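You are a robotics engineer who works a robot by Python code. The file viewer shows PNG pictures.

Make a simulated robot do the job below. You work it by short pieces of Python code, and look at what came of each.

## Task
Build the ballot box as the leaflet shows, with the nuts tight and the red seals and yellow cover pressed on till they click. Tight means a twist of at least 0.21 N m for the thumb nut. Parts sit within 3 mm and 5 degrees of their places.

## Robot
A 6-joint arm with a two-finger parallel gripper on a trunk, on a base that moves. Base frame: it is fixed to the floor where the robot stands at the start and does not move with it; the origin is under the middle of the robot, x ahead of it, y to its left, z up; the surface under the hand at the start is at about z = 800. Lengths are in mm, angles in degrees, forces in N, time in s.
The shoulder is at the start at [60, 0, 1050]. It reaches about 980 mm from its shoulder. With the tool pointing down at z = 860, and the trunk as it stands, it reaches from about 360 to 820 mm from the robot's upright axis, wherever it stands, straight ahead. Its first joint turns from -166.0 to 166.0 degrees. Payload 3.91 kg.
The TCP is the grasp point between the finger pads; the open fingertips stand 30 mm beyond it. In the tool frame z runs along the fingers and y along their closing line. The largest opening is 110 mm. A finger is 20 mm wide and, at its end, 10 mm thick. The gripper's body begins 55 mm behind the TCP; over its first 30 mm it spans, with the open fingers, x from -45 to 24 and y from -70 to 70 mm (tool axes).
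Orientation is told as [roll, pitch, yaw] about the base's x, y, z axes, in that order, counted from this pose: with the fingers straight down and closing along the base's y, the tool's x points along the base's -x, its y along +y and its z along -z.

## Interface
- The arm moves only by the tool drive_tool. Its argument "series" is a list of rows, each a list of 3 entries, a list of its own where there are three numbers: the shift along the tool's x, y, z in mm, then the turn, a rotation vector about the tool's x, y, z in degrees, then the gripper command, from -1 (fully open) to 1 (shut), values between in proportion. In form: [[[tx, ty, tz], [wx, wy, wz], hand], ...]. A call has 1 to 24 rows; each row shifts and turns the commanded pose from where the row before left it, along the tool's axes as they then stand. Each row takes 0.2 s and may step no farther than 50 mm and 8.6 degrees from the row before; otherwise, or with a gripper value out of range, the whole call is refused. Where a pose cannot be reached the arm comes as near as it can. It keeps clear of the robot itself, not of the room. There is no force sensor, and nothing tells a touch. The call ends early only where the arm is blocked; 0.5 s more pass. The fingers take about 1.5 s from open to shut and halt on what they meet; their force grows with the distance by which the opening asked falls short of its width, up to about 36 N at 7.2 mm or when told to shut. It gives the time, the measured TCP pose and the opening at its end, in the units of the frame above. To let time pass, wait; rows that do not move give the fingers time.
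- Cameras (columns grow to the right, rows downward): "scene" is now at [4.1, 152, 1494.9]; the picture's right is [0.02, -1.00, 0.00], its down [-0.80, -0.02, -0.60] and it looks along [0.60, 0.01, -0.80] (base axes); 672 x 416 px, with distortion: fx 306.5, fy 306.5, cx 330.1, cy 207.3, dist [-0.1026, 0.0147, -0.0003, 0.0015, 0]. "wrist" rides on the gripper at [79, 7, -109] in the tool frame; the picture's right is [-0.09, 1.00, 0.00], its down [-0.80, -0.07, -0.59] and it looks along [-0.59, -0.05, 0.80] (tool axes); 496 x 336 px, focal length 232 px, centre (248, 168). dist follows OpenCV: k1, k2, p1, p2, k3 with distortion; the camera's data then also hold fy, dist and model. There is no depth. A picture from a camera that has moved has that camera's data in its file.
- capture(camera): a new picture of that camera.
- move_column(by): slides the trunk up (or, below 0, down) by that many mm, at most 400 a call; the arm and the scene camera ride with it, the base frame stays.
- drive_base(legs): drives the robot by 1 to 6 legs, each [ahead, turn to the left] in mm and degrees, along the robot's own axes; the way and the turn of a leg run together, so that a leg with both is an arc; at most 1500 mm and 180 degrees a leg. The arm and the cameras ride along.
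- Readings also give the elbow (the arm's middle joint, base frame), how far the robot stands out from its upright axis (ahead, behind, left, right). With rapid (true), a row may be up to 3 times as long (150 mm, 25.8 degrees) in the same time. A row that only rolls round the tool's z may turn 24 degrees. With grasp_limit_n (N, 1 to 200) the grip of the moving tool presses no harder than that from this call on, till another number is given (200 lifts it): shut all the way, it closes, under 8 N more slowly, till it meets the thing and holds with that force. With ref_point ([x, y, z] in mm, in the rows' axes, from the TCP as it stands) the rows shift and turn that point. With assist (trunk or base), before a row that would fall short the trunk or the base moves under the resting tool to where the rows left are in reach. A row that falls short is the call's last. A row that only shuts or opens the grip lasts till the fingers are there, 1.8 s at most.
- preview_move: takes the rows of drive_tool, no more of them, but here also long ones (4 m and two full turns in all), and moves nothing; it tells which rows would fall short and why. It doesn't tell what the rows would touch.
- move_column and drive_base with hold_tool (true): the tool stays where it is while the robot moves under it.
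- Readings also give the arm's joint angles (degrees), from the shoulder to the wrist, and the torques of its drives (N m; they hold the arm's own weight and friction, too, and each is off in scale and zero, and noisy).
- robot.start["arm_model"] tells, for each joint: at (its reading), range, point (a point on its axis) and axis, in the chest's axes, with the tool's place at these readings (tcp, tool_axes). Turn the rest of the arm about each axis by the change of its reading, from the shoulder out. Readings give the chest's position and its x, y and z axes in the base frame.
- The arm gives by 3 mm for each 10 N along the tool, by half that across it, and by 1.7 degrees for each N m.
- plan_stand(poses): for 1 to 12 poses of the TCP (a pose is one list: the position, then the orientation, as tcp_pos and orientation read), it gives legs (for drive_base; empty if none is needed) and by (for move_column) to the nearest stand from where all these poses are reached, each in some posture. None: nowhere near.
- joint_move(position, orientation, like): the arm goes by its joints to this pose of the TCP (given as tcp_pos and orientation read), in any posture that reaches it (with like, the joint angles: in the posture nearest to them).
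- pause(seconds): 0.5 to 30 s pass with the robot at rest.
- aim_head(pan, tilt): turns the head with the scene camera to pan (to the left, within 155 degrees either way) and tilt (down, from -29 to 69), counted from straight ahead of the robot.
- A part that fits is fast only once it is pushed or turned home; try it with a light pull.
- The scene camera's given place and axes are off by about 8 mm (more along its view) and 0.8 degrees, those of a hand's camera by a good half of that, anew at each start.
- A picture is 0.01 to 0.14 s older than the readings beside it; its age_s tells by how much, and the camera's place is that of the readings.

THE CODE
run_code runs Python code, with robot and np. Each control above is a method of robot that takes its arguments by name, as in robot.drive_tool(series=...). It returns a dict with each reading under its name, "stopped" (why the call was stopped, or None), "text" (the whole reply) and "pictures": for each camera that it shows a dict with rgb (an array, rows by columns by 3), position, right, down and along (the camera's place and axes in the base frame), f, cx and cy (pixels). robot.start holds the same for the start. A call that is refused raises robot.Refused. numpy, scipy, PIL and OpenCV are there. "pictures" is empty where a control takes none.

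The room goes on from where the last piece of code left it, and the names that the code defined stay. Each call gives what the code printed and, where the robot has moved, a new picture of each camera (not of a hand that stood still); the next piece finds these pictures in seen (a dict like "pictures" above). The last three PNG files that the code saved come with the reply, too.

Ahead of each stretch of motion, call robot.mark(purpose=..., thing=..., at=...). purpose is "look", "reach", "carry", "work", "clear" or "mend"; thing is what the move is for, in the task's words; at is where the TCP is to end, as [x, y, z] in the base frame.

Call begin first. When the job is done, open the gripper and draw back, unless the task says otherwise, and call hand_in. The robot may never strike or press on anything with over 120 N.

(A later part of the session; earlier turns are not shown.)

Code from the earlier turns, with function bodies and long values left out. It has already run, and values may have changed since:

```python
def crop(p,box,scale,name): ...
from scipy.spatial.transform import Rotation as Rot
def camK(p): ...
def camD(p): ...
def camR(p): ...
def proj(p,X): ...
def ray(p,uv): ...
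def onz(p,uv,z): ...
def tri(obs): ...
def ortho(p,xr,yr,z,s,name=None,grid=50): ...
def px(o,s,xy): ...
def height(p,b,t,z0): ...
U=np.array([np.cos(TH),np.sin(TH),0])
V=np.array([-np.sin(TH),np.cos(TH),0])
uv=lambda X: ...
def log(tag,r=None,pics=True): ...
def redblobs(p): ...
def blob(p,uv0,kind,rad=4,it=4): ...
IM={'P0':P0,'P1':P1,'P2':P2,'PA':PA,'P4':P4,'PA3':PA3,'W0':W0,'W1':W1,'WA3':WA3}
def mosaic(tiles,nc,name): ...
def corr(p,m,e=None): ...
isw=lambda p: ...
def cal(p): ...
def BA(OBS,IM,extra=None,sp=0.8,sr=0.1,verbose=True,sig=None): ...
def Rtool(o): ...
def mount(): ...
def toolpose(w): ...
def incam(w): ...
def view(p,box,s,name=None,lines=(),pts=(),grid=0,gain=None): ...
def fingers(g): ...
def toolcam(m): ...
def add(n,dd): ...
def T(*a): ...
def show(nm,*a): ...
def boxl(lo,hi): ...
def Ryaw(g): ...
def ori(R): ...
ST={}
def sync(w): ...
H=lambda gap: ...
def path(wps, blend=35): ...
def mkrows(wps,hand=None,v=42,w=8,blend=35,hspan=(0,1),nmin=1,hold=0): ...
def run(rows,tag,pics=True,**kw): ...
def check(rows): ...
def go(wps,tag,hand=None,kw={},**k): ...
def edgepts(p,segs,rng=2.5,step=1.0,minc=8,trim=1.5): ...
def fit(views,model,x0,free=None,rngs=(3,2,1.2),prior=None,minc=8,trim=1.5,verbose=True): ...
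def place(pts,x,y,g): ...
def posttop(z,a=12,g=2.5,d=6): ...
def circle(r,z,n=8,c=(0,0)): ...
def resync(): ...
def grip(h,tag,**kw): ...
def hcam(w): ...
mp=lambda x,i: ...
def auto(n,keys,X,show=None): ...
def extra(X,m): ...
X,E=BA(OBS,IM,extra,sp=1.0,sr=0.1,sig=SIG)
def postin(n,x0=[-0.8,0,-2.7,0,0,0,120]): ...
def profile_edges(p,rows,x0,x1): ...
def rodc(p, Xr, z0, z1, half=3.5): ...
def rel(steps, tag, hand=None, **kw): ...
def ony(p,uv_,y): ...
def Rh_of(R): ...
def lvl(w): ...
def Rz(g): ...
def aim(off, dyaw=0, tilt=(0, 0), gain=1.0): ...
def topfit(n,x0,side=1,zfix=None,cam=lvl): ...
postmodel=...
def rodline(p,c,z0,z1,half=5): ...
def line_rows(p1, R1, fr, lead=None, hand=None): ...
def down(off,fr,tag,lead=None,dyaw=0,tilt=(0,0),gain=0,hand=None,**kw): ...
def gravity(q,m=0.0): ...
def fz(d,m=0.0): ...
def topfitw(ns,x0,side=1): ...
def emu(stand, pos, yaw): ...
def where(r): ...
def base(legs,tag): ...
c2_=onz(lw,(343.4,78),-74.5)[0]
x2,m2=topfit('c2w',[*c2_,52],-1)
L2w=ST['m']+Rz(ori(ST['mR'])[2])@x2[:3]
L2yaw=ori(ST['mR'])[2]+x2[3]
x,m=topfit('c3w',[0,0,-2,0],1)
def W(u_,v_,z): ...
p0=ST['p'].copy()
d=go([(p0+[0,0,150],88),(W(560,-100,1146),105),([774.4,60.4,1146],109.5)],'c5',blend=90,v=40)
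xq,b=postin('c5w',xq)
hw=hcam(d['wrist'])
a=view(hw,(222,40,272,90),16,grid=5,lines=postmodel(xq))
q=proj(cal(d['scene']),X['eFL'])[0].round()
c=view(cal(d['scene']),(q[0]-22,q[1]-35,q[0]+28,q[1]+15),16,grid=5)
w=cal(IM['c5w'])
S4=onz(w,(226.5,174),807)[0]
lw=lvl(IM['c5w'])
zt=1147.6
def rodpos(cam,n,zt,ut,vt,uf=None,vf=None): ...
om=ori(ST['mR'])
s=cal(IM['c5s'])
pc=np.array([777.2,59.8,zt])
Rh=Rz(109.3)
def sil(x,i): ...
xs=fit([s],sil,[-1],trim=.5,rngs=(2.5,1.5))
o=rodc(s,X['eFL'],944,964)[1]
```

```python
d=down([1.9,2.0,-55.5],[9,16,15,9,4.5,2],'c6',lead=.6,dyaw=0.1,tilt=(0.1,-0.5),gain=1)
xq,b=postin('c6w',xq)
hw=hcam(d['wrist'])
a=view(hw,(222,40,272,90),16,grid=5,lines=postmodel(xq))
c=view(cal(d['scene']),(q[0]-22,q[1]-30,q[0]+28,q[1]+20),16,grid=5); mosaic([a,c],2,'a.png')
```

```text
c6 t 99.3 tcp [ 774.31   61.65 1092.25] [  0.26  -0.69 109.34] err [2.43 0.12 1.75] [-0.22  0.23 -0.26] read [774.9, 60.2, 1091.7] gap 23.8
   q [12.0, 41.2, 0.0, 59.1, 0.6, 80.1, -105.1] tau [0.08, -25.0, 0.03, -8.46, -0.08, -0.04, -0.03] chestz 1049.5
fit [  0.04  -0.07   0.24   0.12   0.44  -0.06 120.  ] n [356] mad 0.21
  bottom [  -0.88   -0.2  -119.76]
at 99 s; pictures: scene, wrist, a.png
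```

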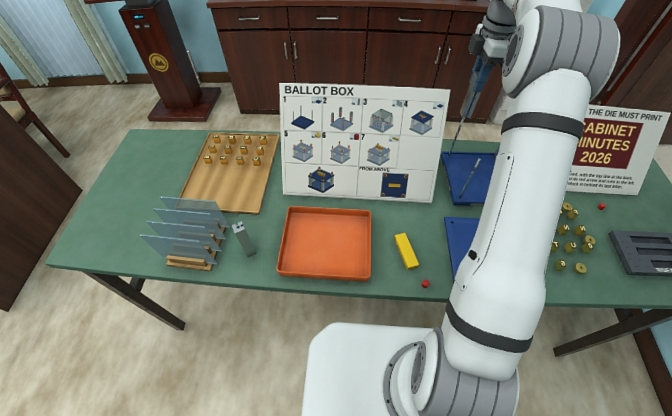

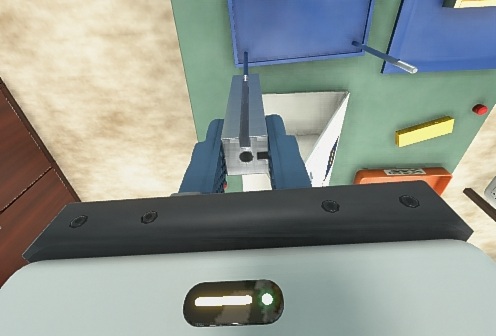

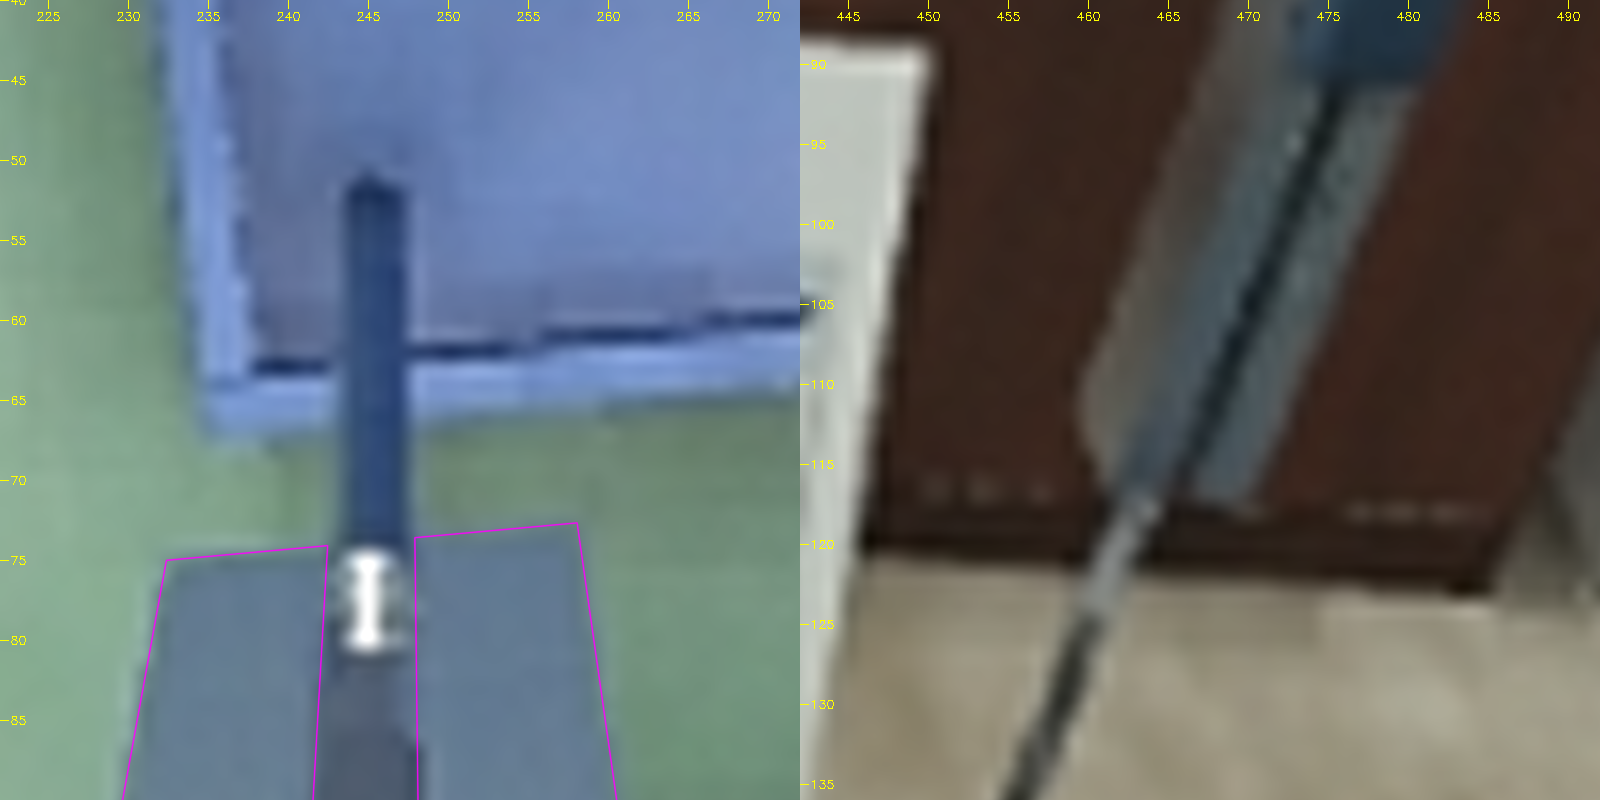

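```python
zt=1092.0
t_=rodpos(hw,0,zt,245.25,74.4,245.3,50.9)
def extrap(t_,f_,z): return t_+(t_-f_)/(t_[2]-f_[2])*(z-t_[2])
f_=onz(hw,(245.3,50.9),812.4-zt)[0]+[2.9,0,0]
e=extrap(t_,f_,b[2])-b; print('rod-post',e)
print('a5 ref',rodpos(hcam(IM['a5w']),0,1085.5,245.9,76.6,246.4,53.6))
s=cal(IM['c6s']); pc=np.array([774.6,60.9,zt])
xs=fit([s],sil,[0],trim=.5,rngs=(2.5,1.5)); dd=(Rh.T@((X['eFL']+o)-(pc+Rh@[xs[0],0,0])))[:2]; print('scene lateral',dd@[.901,-.433],'wrist lateral',e[:2]@[.901,-.433])
```

```text
thread [  -1.31   -1.19 -151.9 ]
foot [  -2.75   -1.98 -279.6 ]
rod-post [-0.07306151 -0.79374488  0.        ]
thread [  -0.71   -0.51 -145.4 ]
foot [  -0.06   -0.53 -273.1 ]
a5 ref [  -0.70630768   -0.51450569 -145.4       ]
fit [-1.32] n [26] mad 0.1
scene lateral 1.3172494861017554 wrist lateral 0.27786310665596475
at 99 s; pictures: none, as the robot has not moved
```

```python
def lat(d):
    # rough side forces on the tool from the drive torques: (tangential to the left, radial outward)
    t=d['r']['joint torques']; q=d['r']['joint angles']; g,rr=gravity(q)
    return round(t[0]/max(rr,.3),1),round(t[5]/0.3,1)
d=down([0.3,-0.75,-9],[.6,1.4,2.5,2.5,2],'c7',lead=.22); print('Fz',fz(d),lat(d))
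if not d['r']['stopped'] and fz(d)<3:
    d=down([0,0,-32],[3,5,5,5,5,5,4],'c8'); print('Fz',fz(d),lat(d))
hw=hcam(d['wrist'])
view(hw,(215,45,285,95),16,'a.png',grid=5,lines=postmodel(xq))
```

```text
c7 t 100.9 tcp [ 773.61   61.76 1081.2 ] [  0.14  -0.64 109.3 ] err [ 1.11 -0.31 -0.3 ] [-0.34  0.28 -0.3 ] read [773.9, 62.1, 1081.9] gap 23.8
   q [12.0, 41.3, 0.0, 60.4, 0.6, 78.6, -105.1] tau [0.1, -25.44, -0.1, -8.52, -0.04, 0.21, -0.03] chestz 1049.5
Fz 0.13314492735789563 (np.float64(0.2), 0.7)
c8 t 102.5 tcp [ 773.71   61.73 1059.46] [ -0.4   -0.42 109.22] err [ 1.22 -0.33  9.96] [-0.88  0.49 -0.38] read [774.1, 60.6, 1060.1] gap 23.8
   q [12.0, 41.7, 0.0, 63.5, 0.6, 74.7, -105.2] tau [0.64, -14.16, 0.37, -1.9, -0.11, 0.28, -0.07] chestz 1050.8
Fz 18.13730823685103 (np.float64(1.0), 0.9)
at 103 s; pictures: scene, wrist, a.png
```

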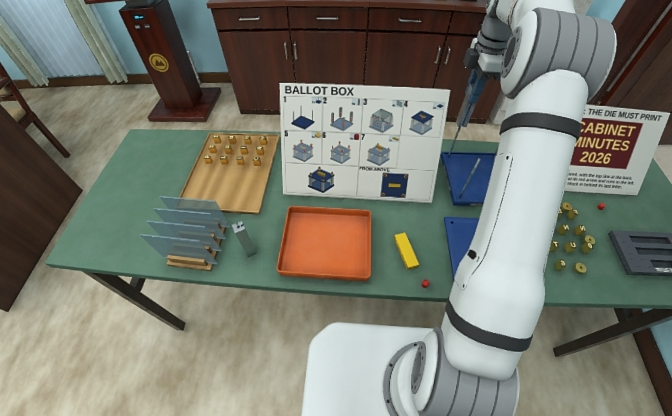

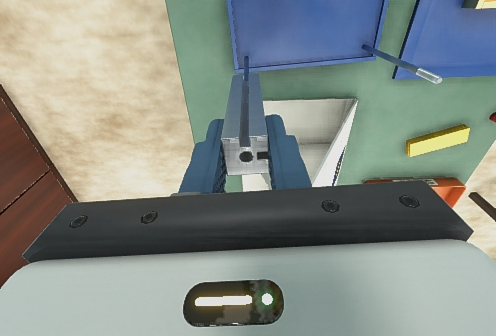

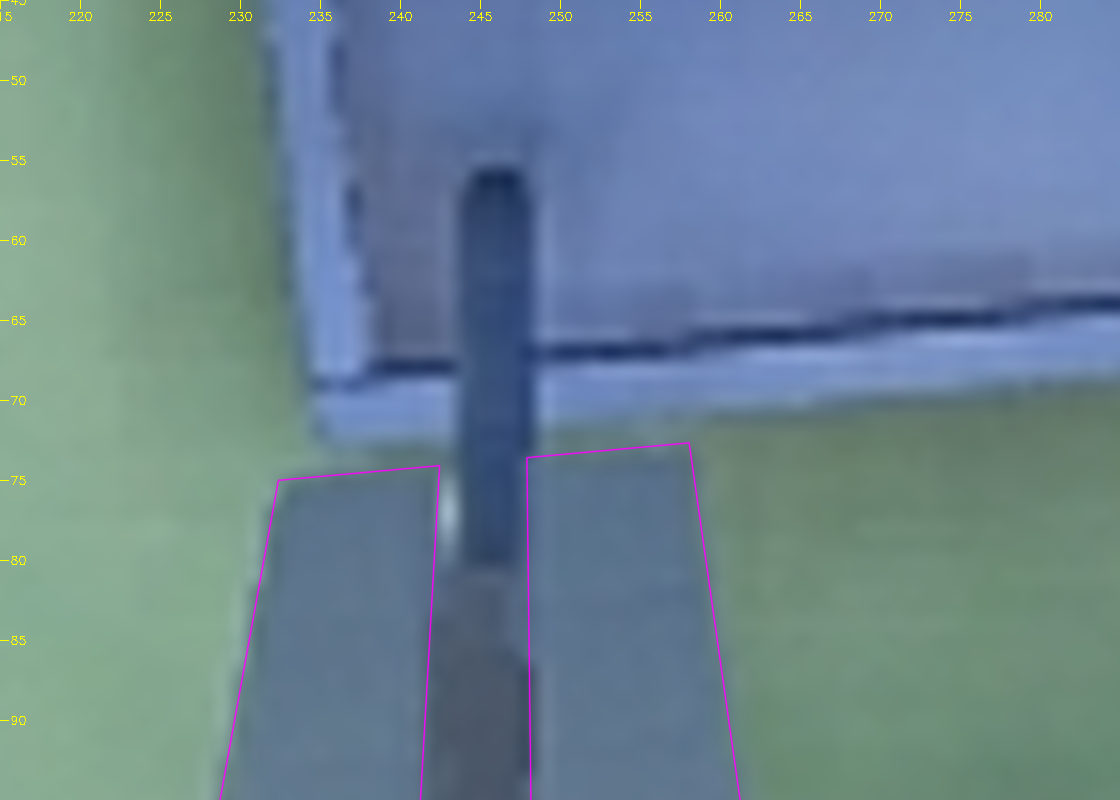

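```python
def state(n,zt,foot,other=None):
    xq_,b_=postin(n+'w',xq); lw=lvl(IM[n+'w']); o_=ori(toolpose(IM[n+'w'])[1])
    bl=Rot.from_euler('xyz',[o_[0],o_[1],0],degrees=True).as_matrix()@b_
    f_=onz(lw,foot,812.4-zt)[0]+[2.9,0,0]
    lo=rodc(hcam(IM[n+'w']),np.array([f_[0],b_[1],0]),-215,-170,5)
    print(n,'post bottom (level)',bl.round(2),'foot',f_.round(2),'diff',(f_-bl)[:2].round(2),'lat',lo)
state('c6',1092.0,(245.3,50.9)); state('c8',1059.8,(246.0,55.2))
t=[view(hcam(IM[n]),(230,45,262,90),16,grid=5) for n in('c6w','c7w','c8w')]; mosaic(t,3,'a.png')
t=[view(hcam(IM[n]),(400,55,450,90),11,grid=5) for n in('c6w','c7w','c8w')]; mosaic(t,3,'b.png')
for n in('c6','c7','c8'):
    s=cal(IM[n+'s']); pc=np.array([774.4,60.4,toolpose(IM[n+'w'])[0][2]])
    xs=fit([s],sil,[0],trim=.5,rngs=(2.5,1.5))
```

```text
fit [  0.04  -0.07   0.24   0.12   0.44  -0.06 120.  ] n [356] mad 0.2
  bottom [  -0.88   -0.2  -119.76]
c6 post bottom (level) [   0.56    0.34 -119.76] foot [   0.61   -0.72 -279.6 ] diff [ 0.04 -1.06] lat (np.float64(1.137072267082313), array([-0.14, -1.47, -0.01]))
fit [  0.36  -0.09  -0.2    0.16   1.38   0.04 120.  ] n [358] mad 0.19
  bottom [  -2.53   -0.01 -120.17]
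c8 post bottom (level) [  -1.64   -0.84 -120.18] foot [  -0.77   -2.48 -247.4 ] diff [ 0.87 -1.63] lat (np.float64(0.5500869968457731), array([-0.07, -0.71, -0.01]))
fit [-0.74] n [26] mad 0.1
fit [0.25] n [25] mad 0.15
fit [0.31] n [24] mad 0.12
at 103 s; pictures: a.png, b.png
```

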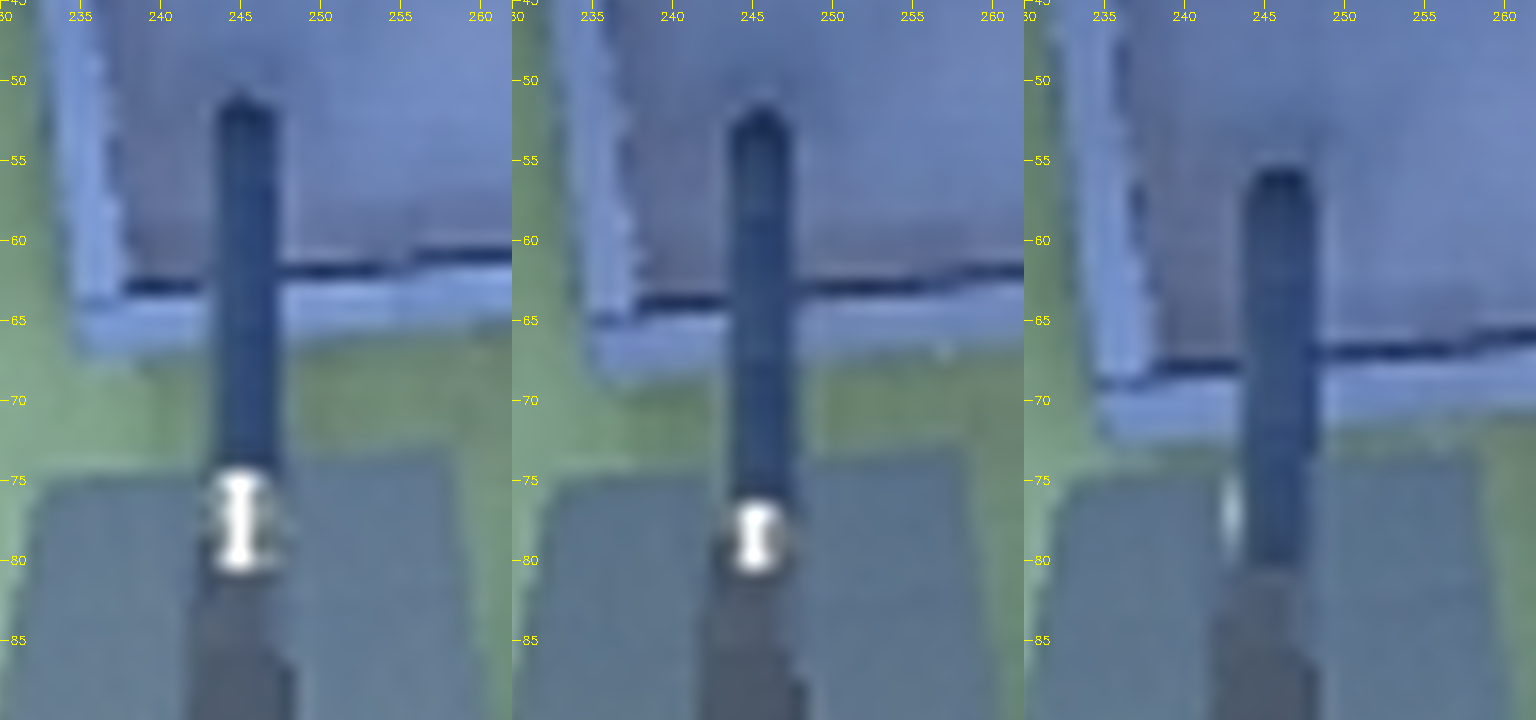

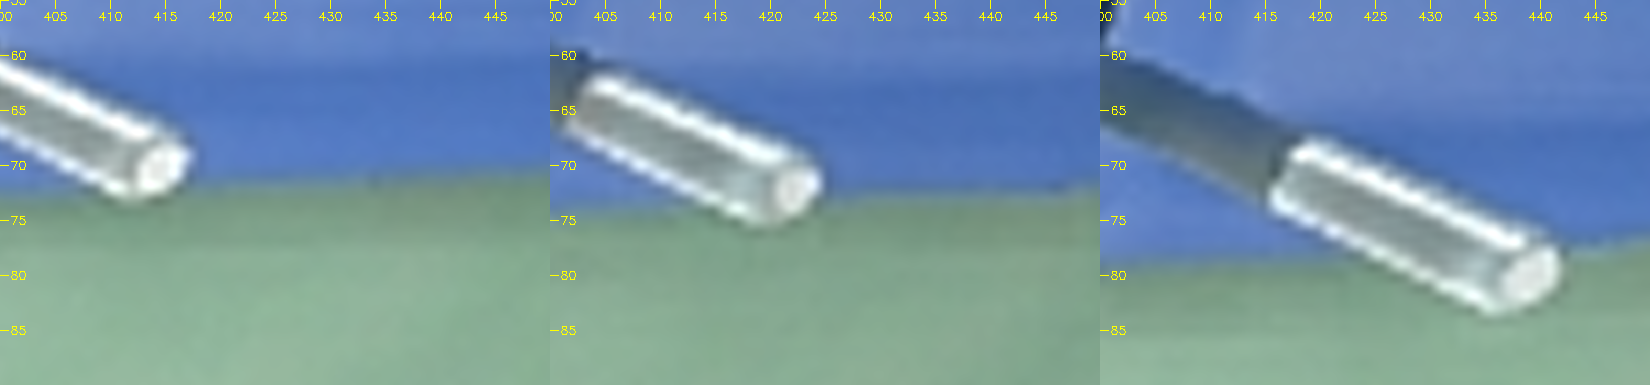

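```python
robot.mark(purpose='mend',thing='corner post',at=[774.4,60.4,1052])
d=rel([(0,0,6),(0,0,5),(-.7,-.4,0),(0,0,-2),(0,0,-2),(0,0,-2)],'c9'); print('Fz',fz(d),lat(d))
hw=hcam(d['wrist'])
view(hw,(215,45,285,95),16,'a.png',grid=5,lines=postmodel(xq))
```

```text
c9 t 103.9 tcp [ 773.19   61.27 1059.37] [  0.12  -0.48 109.34] err [ 0.01 -0.21  4.89] [-0.36  0.44 -0.26] read [774.9, 59.8, 1059.5] gap 23.8
   q [12.0, 42.1, 0.0, 62.8, 0.6, 75.5, -105.2] tau [0.16, -20.9, 0.08, -5.66, -0.09, -0.17, -0.06] chestz 1050.0
Fz 7.524029692497822 (np.float64(0.3), -0.6)
at 104 s; pictures: scene, wrist, a.png
```

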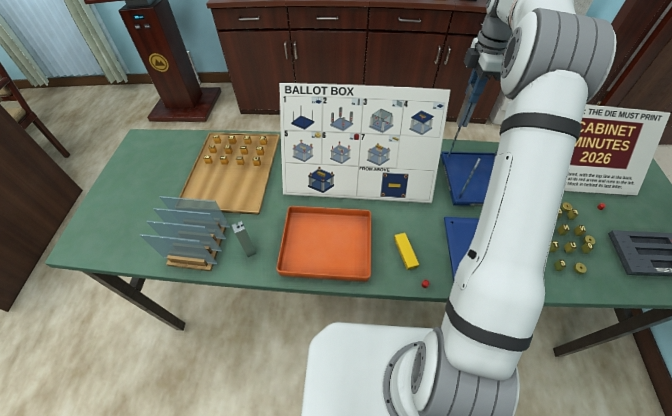

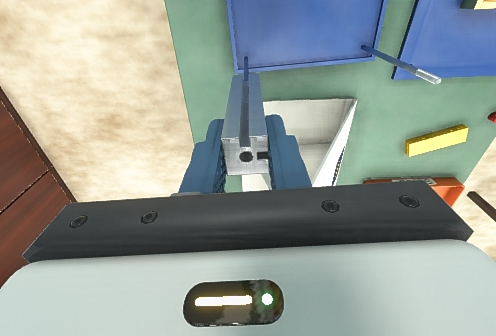

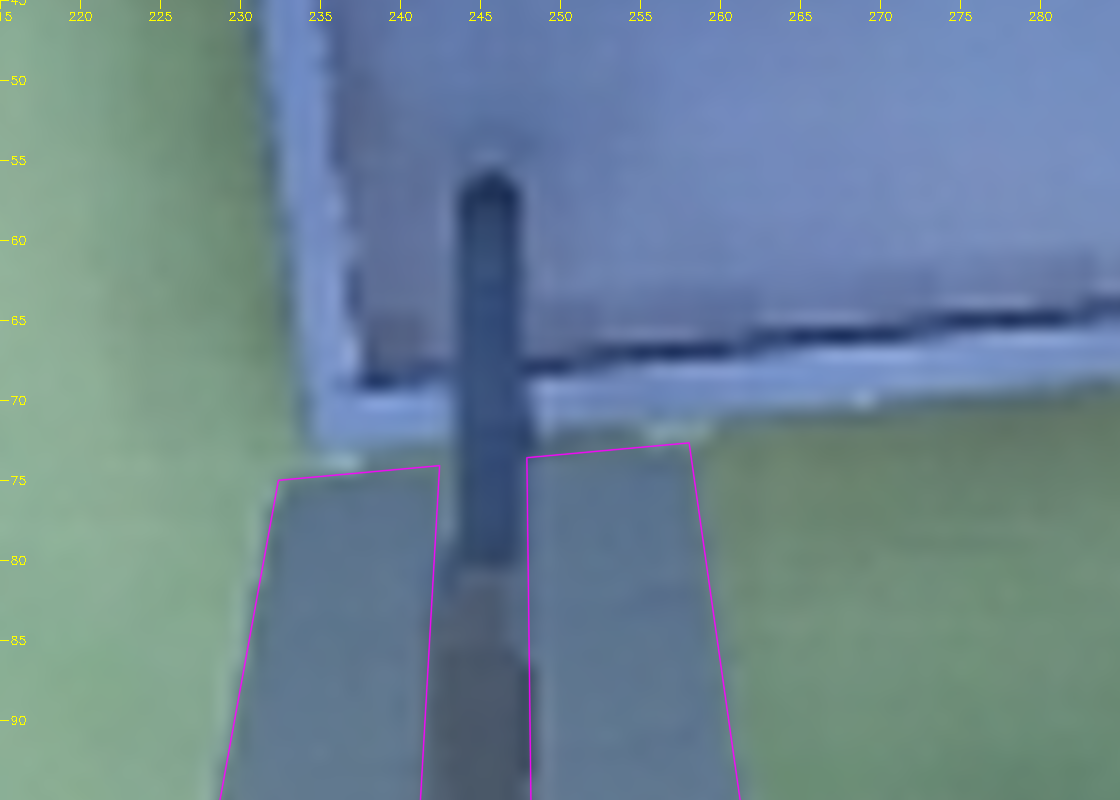

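```python
d=rel([(0,0,3.3),(-.1,-.3,0),(-.1,-.3,0),(0,-.3,0),(0,0,-1.5),(0,0,-1.8)],'c10'); print('Fz',fz(d),lat(d))
hw=hcam(d['wrist'])
view(hw,(215,45,285,95),16,'a.png',grid=5,lines=postmodel(xq))
```

```text
c10 t 105.4 tcp [ 775.48   60.53 1056.45] [  0.29  -0.9  109.29] err [ 1.4  -1.06  1.98] [-0.19  0.01 -0.31] read [777.0, 61.1, 1054.9] gap 23.8
   q [12.2, 42.4, 0.0, 62.7, 1.0, 75.5, -105.4] tau [1.7, -24.82, -0.12, -8.05, -0.7, -0.16, 0.03] chestz 1050.3
Fz 1.3933839787679918 (np.float64(2.7), -0.5)
at 105 s; pictures: scene, wrist, a.png
```

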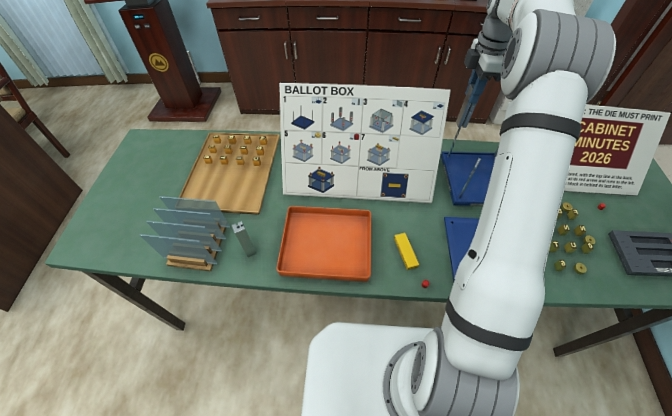

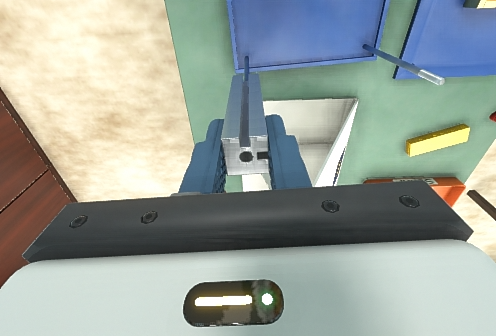

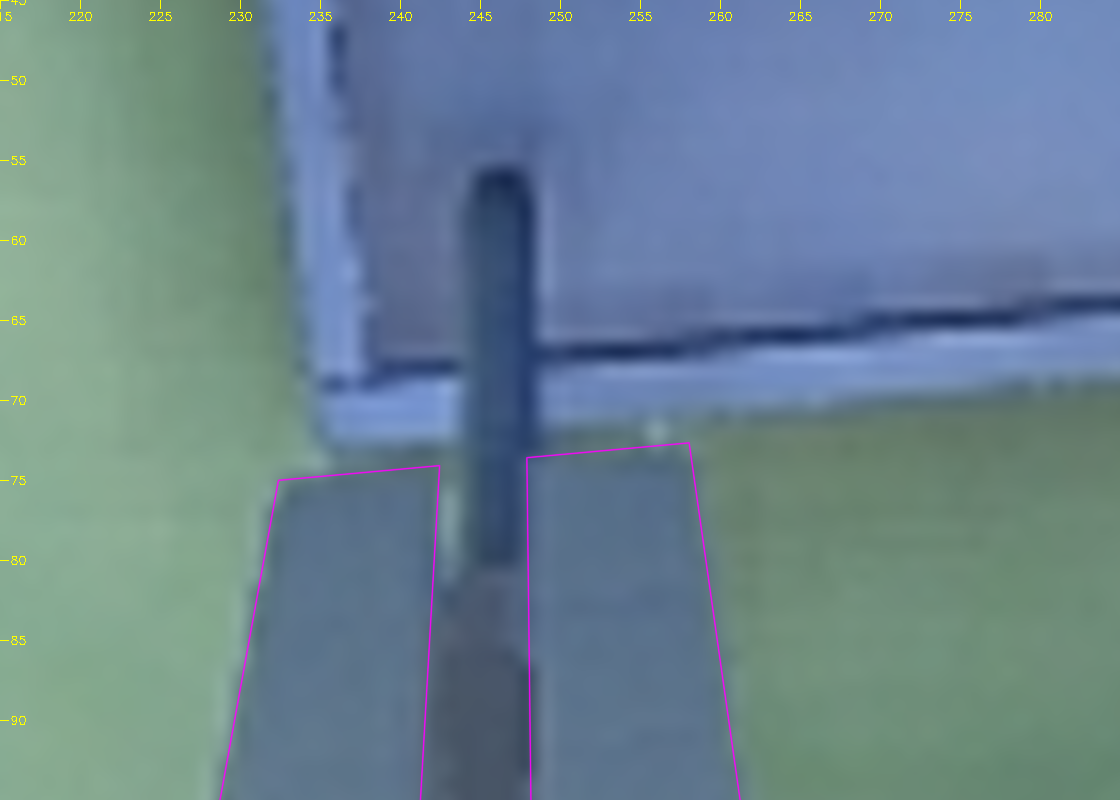

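```python
robot.mark(purpose='carry',thing='corner post',at=[774.4,60.4,932])
d=down([0.8,0,-50],[3,6,8,8,8,8,6,3],'c11',lead=.2); print('Fz',fz(d),lat(d))
if not d['r']['stopped'] and fz(d)<4:
    l=lat(d)
    d=down([np.clip(l[0]*.25,-.8,.8),np.clip(-l[1]*.25,-.6,.6),-62],[4,7,8,8,8,8,8,7,4],'c12',lead=.3); print('Fz',fz(d),lat(d))
    if not d['r']['stopped'] and fz(d)<4:
        d=down([0,0,-12],[4,4,2.5,1.5],'c13'); print('Fz',fz(d),lat(d))
hw=hcam(d['wrist'])
view(hw,(200,55,310,200),7,'a.png',grid=5)
```

```text
c11 t 107.4 tcp [ 775.07   62.35 1006.32] [  0.33  -0.74 109.47] err [1.25 0.01 1.84] [-0.15  0.18 -0.13] read [776.0, 60.8, 1007.5] gap 23.8
   q [12.0, 44.3, 0.0, 66.9, 0.8, 69.3, -105.3] tau [1.69, -25.23, 0.02, -8.62, -0.45, -0.34, -0.06] chestz 1050.3
Fz 1.033482247870584 (np.float64(2.7), -1.1)
c12 t 109.5 tcp [774.51  61.95 943.94] [  0.22  -0.61 109.28] err [ 1.18 -0.94  1.47] [-0.26  0.31 -0.32] read [776.6, 61.6, 943.9] gap 23.8
   q [11.9, 47.6, 0.0, 71.0, 0.6, 61.9, -105.2] tau [-0.24, -26.63, 0.02, -7.66, -0.12, -0.25, -0.07] chestz 1050.3
Fz -0.7153470880206416 (np.float64(-0.4), -0.8)
c13 t 110.6 tcp [774.27  60.9  933.08] [  0.28  -0.5  109.36] err [ 0.93 -1.99  2.61] [-0.2   0.42 -0.24] read [775.9, 61.0, 933.0] gap 23.8
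   q [11.9, 48.3, 0.0, 71.4, 0.6, 60.7, -105.2] tau [-0.1, -26.37, -0.04, -7.57, -0.03, -0.24, -0.03] chestz 1050.3
Fz -0.16500470863430214 (np.float64(-0.2), -0.8)
at 111 s; pictures: scene, wrist, a.png
```

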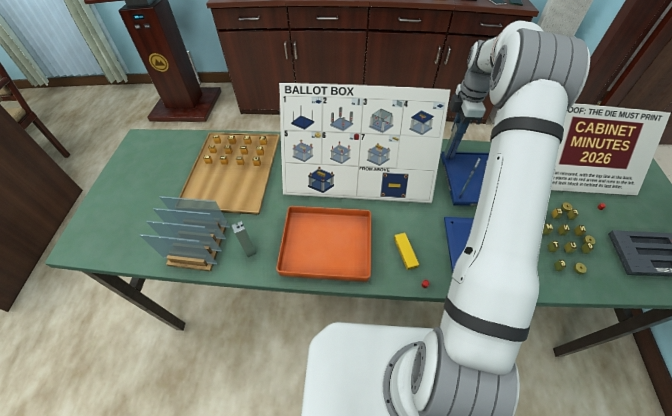

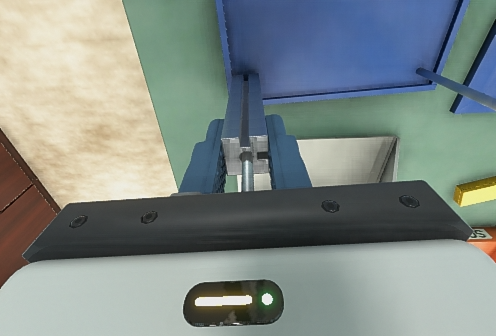

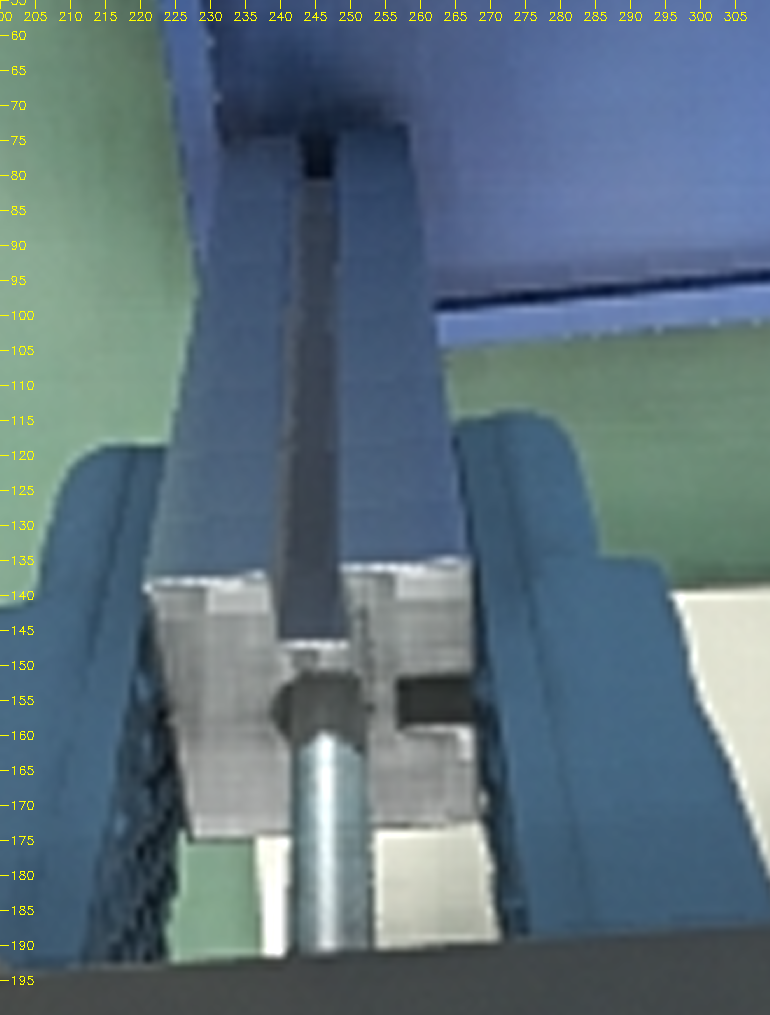

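```python
robot.mark(purpose='clear',thing='corner post',at=[774,61,1110])
d=grip(H(44),'d0')
d=go([(ST['p']+[0,0,175],ST['R'])],'d1',hand=H(56),hspan=(.4,1))
w=cal(d['wrist']); view(w,(0,0,496,200),3,'a.png',pts=[S4])
print(redblobs(w))
for n,pts in(('P0',[(150,158),(400,109)]),('B2s',[(222,122),(480,120)]),('PA3',[(140,143),(270,122)])):
    print(n,[uv(x) for x in onz(cal(IM[n]),pts,0)])
print('table back',[uv(x) for x in onz(cal(IM['B2s']),[(129,129),(270,131),(46,264)],797)])
print('lectern',[uv(x) for x in onz(cal(IM['B2s']),[(147,121),(206,122),(221,90)],0)])
```

```text
d0 t 111.4 tcp [774.59  61.1  932.78] [  0.27  -0.5  109.36] err [ 1.25 -1.8   2.31] [-0.22  0.42 -0.24] read [776.2, 61.2, 932.8] gap 43.7
   q [11.9, 48.4, 0.0, 71.4, 0.6, 60.7, -105.2] tau [0.02, -24.97, 0.2, -7.43, -0.03, 0.03, 0.04] chestz 1050.3
d1 t 113.0 tcp [ 773.35   63.76 1107.61] [  0.1   -0.51 109.24] err [0.01 0.87 2.14] [-0.38  0.41 -0.36] read [774.0, 61.0, 1107.5] gap 55.8
   q [11.9, 40.9, 0.0, 57.3, 0.5, 82.0, -104.9] tau [0.11, -24.9, -0.02, -7.61, -0.01, 0.13, 0.02] chestz 1050.3
[([476.6, 106.2], 53, (343, -52)), ([437.7, 179.1], 157, (337, 121)), ([223.9, 179.0], 29, (821, 100))]
P0 [(2014, 1044), (2022, -969)]
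B2s [(1879, 1153), (2026, -837)]
PA3 [(2002, 932), (2001, -71)]
table back [(860, 962), (861, 419), (310, 949)]
lectern [(1883, 1804), (1876, 1284), (2311, 1298)]
at 113 s; pictures: scene, wrist, a.png
```

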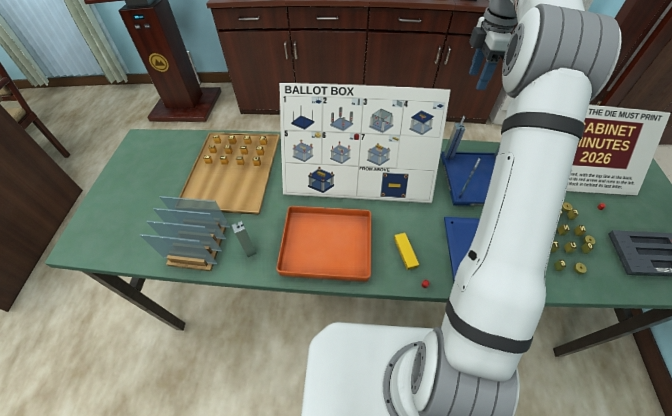

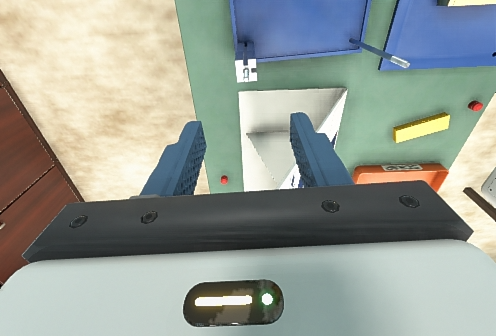

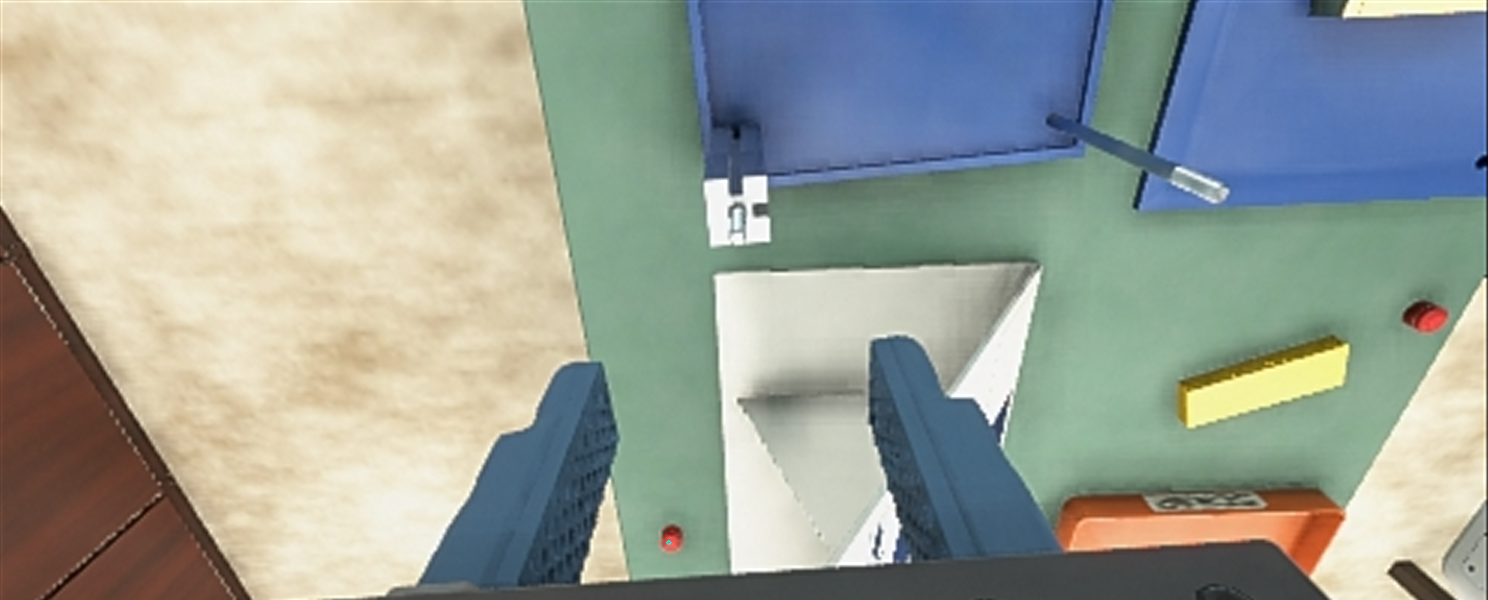

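```python
S4=onz(w,(223.9,179.3),806)[0]
lw=lvl(IM['c4w']); p4,R4=toolpose(IM['c4w']); c=onz(lw,(398,116.5),0.5)[0]
x2,m2=topfit('c4w',[*c,51],-1); L2w=p4+Rz(ori(R4)[2])@x2[:3]; print(L2w,ori(R4)[2]+x2[3])
robot.mark(purpose='reach',thing='corner post',at=[L2w[0],L2w[1],918])
d=go([(W(600,-100,1115),115),(W(420,330,1050),136),([L2w[0],L2w[1],985],139)],'d2',blend=100,hand=H(50))
lw=lvl(d['wrist'])
c=onz(lw,(247,109),916-ST['m'][2])[0]
view(lw,(170,40,330,200),6,'a.png',grid=10)
```

```text
fit [-15.81  76.42  -0.7   50.95] n [219] mad 0.1
[275.1995269  479.81247585 915.09084214] 138.93616004310246
d2 t 117.1 tcp [275.22 479.51 982.91] [  0.18   0.43 138.87] err [ 0.02 -0.3  -2.09] [ 0.18  0.43 -0.13] read [277.8, 479.1, 982.4] gap 50.4
   q [-54.8, 23.6, 0.0, 107.3, -0.3, 49.4, -67.5] tau [0.29, -17.96, 0.0, -6.66, -0.06, -0.02, -0.12] chestz 1050.3
at 117 s; pictures: scene, wrist, a.png
```

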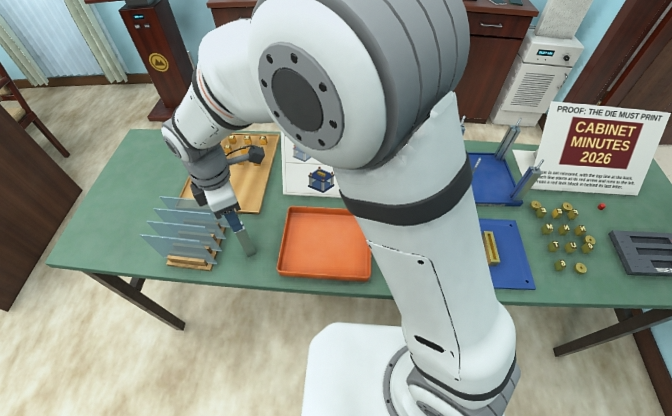

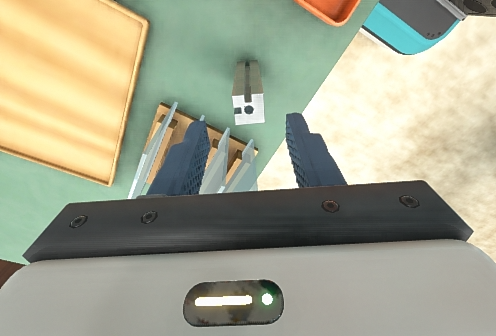

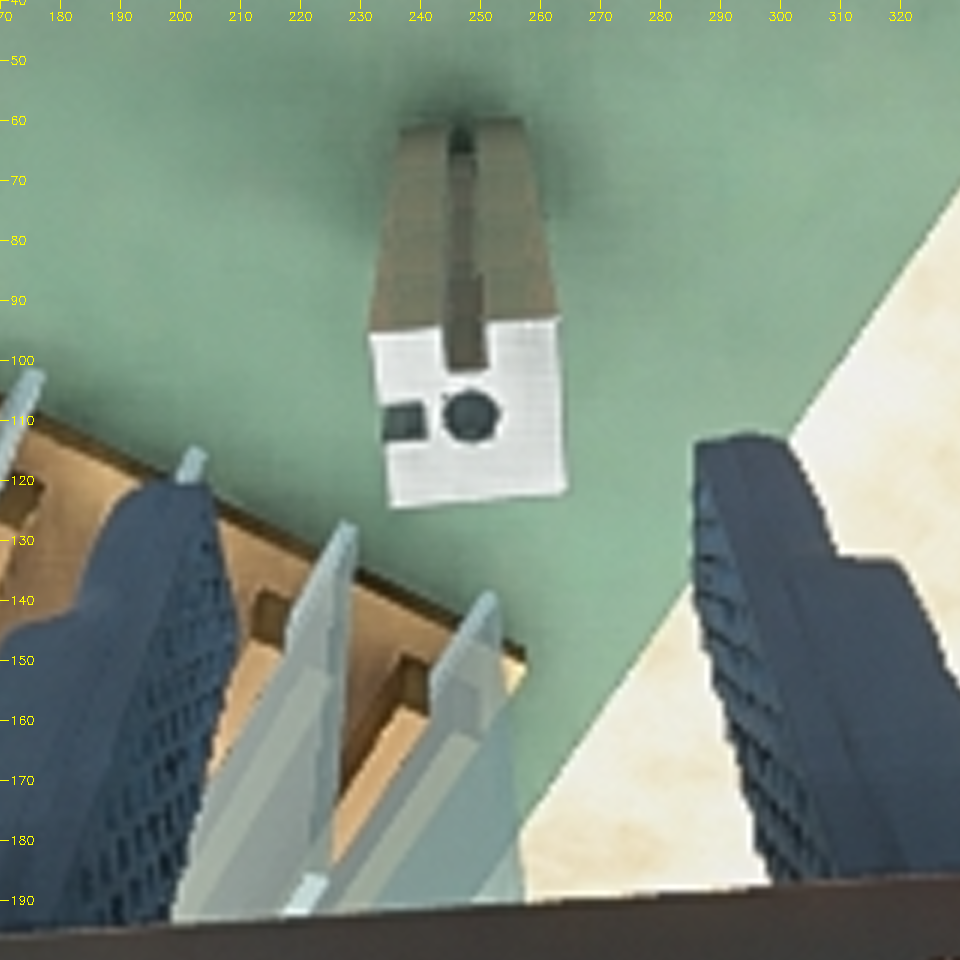

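```python
c=onz(lw,(248.5,109.3),-67)[0]
x,m=topfit('d2w',[*c,0],-1); x,m=topfit('d2w',[*c,0],-1,zfix=True)
def resid(d):
    mp_=(ST['m']+np.array(d['r']['tcp_pos']))/2; return Rz(-ori(ST['mR'])[2])@(mp_-ST['p'])
rs=resid(d); print('resid',rs)
d=go([aim([x[0]+.5*rs[0],x[1]+.5*rs[1],918.5-ST['p'][2]],x[3],gain=0)],'d3',hand=H(36),v=26)
x,m=topfit('d3w',[0,0,-2,0],-1)
if abs(x[1])<1.5 and abs(x[0])<3:
    d=grip(1,'d4'); SIDE=-1
    xq,b=postin('d4w',[x[0],0,x[2],0,0,0,120])
```

```text
fit [  1.31   1.66 -70.06   0.22] n [131] mad 0.16
fit [  0.11   1.74 -67.     0.28] n [133] mad 0.25
resid [-1.32300499 -0.48207387 -2.34670028]
d3 t 118.2 tcp [275.95 477.69 918.48] [ -0.05   0.39 139.27] err [ 1.33 -0.63 -0.02] [-0.05  0.39 -0.01] read [277.3, 478.2, 915.6] gap 36.2
   q [-54.6, 29.3, 0.0, 110.5, -0.4, 40.2, -68.0] tau [0.37, -19.19, -0.32, -5.41, 0.02, -0.07, -0.02] chestz 1050.3
fit [ 3.61  1.14 -4.16 -0.64] n [177] mad 0.2
at 118 s; pictures: scene, wrist
```

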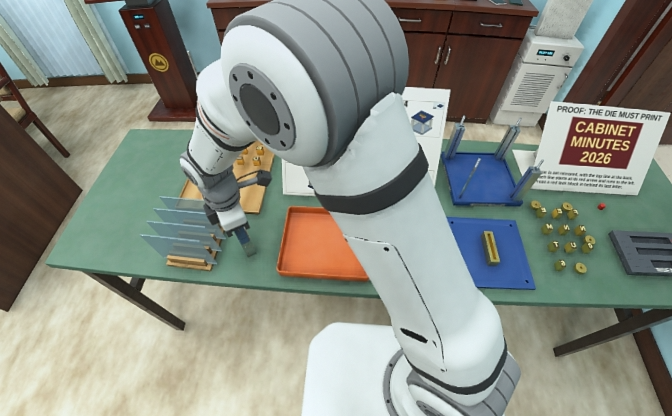

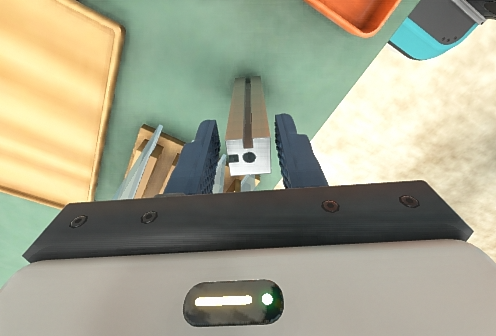

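```python
rows=[[[-1.5,0.6,0],[0,0,0.3],H(33)],[[-1.3,0.4,0],[0,0,0.2],H(30)],[[0,0,0],[0,0,0],1]]
d=run(rows,'d4'); SIDE=-1
xq,b=postin('d4w',[0.6,0,-4,0,0,0,120])
view(hcam(d['wrist']),(190,60,310,195),7,'a.png',lines=postmodel(xq),grid=10)
```

```text
d4 t 119.2 tcp [273.36 479.95 917.52] [ -0.06   0.29 138.84] err [ 1.5   0.55 -0.98] [-0.06  0.29  0.06] read [275.6, 479.7, 917.6] gap 23.8
   q [-55.0, 29.5, 0.0, 110.2, -0.3, 40.4, -67.2] tau [0.95, -18.66, -0.08, -5.31, -0.04, 0.03, -0.03] chestz 1050.3
fit [ -0.36  -0.14  -1.66  -0.19   0.3   -0.21 120.  ] n [379] mad 0.19
  bottom [  -0.99   -0.57 -121.66]
at 119 s; pictures: scene, wrist, a.png
```

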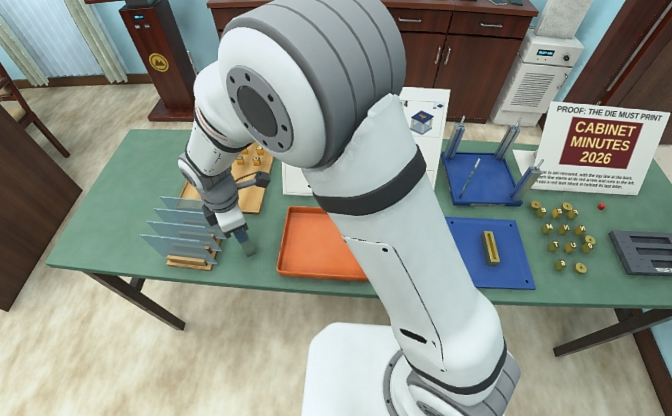

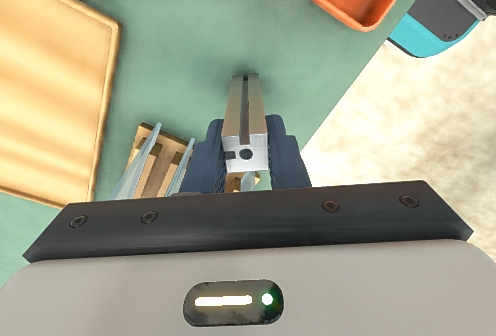

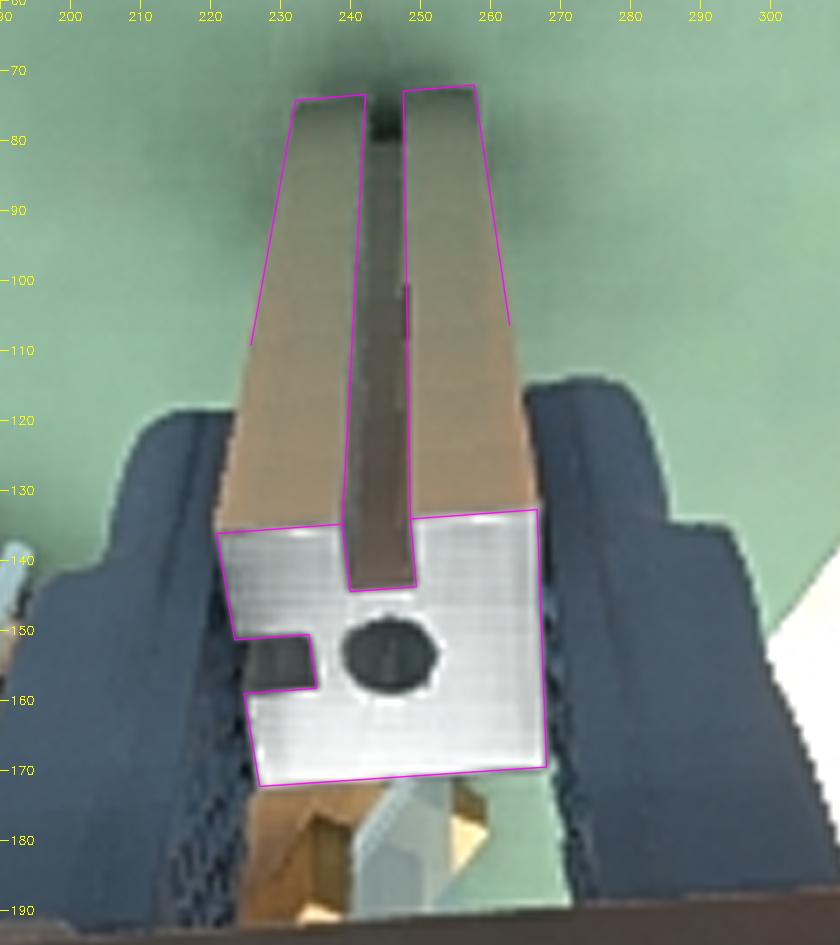

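```python
robot.mark(purpose='carry',thing='corner post',at=[623.6,7.1,934])
p0=ST['p'].copy()
d=go([(p0+[0,0,150],138),(W(530,-60,1125),114),([623.2,7.3,1122],Rtool([0.1,-0.25,109.5])),([623.2,7.3,1103],Rtool([0.1,-0.25,109.5]))],'d5',blend=70,v=38)
xq,b=postin('d5w',xq)
hw=hcam(d['wrist'])
a=view(hw,(222,40,272,90),18,'a.png',grid=5,lines=postmodel(xq))
```

```text
d5 t 124.0 tcp [ 623.13    8.71 1105.15] [ -0.18  -0.08 109.45] err [-0.07  1.41  2.16] [-0.28  0.17 -0.05] read [624.8, 7.1, 1104.3] gap 23.8
   q [16.6, 17.1, 0.0, 96.1, 0.2, 66.8, -109.7] tau [-0.32, -17.47, 0.27, -7.72, -0.16, 0.09, 0.02] chestz 1050.3
fit [ -0.57  -0.03  -1.58   0.19   0.03  -0.22 120.  ] n [368] mad 0.24
  bottom [  -0.64   -0.48 -121.58]
at 124 s; pictures: scene, wrist, a.png
```

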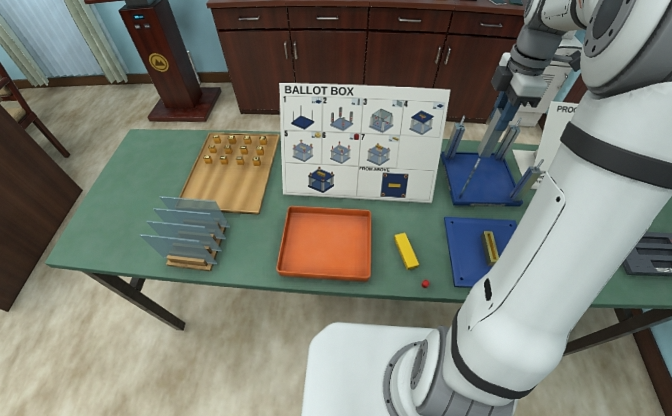

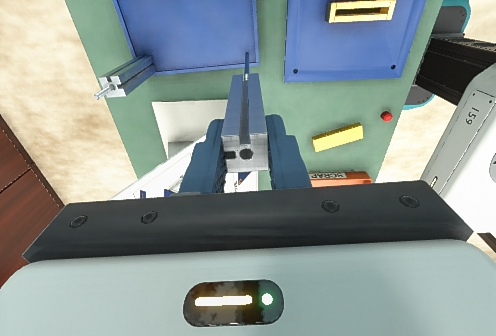

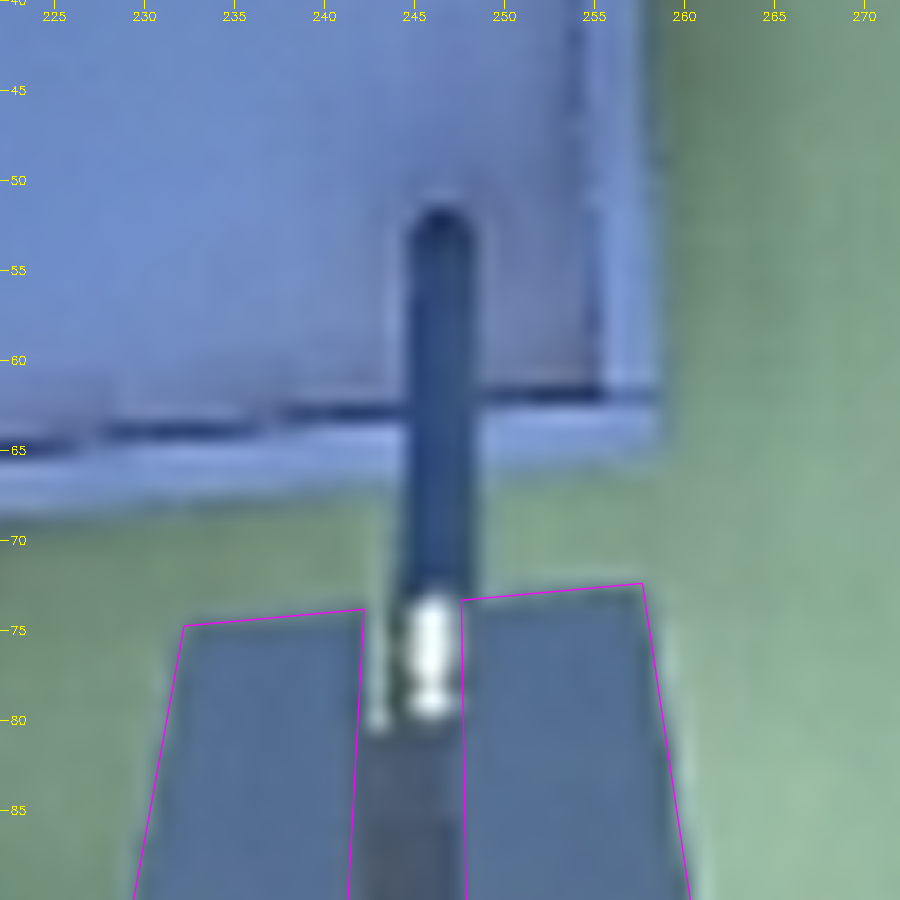

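```python
zt=1104.8
t_=rodpos(hw,0,zt,246.2,72.9,246.5,51.3); f_=onz(hw,(246.5,51.3),812.4-zt)[0]+[2.9,0,0]
e=extrap(t_,f_,b[2])-b; print('rod-post',e)
d=down([e[0],e[1],-30],[3,6,5,3,3,4,4,2],'d6',lead=.3); print('Fz',fz(d),lat(d))
xq,b=postin('d6w',xq); hw=hcam(d['wrist'])
a=view(hw,(222,40,272,90),18,'a.png',grid=5,lines=postmodel(xq))
```

```text
thread [   0.42   -0.39 -164.7 ]
foot [   0.09   -0.46 -292.4 ]
rod-post [1.17553951 0.11725702 0.        ]
d6 t 125.9 tcp [ 624.2     9.19 1075.2 ] [ -0.04  -0.13 109.49] err [1.5  0.83 2.21] [-0.14  0.12 -0.01] read [624.9, 7.6, 1073.7] gap 23.8
   q [16.5, 18.7, 0.0, 98.9, 0.2, 62.4, -109.6] tau [0.51, -17.6, 0.25, -8.01, 0.05, -0.03, -0.06] chestz 1050.3
Fz -1.5906692938588045 (np.float64(1.1), -0.1)
fit [ -0.57  -0.02  -1.61   0.24   0.02  -0.2  120.  ] n [360] mad 0.23
  bottom [  -0.6    -0.45 -121.61]
at 126 s; pictures: scene, wrist, a.png
```

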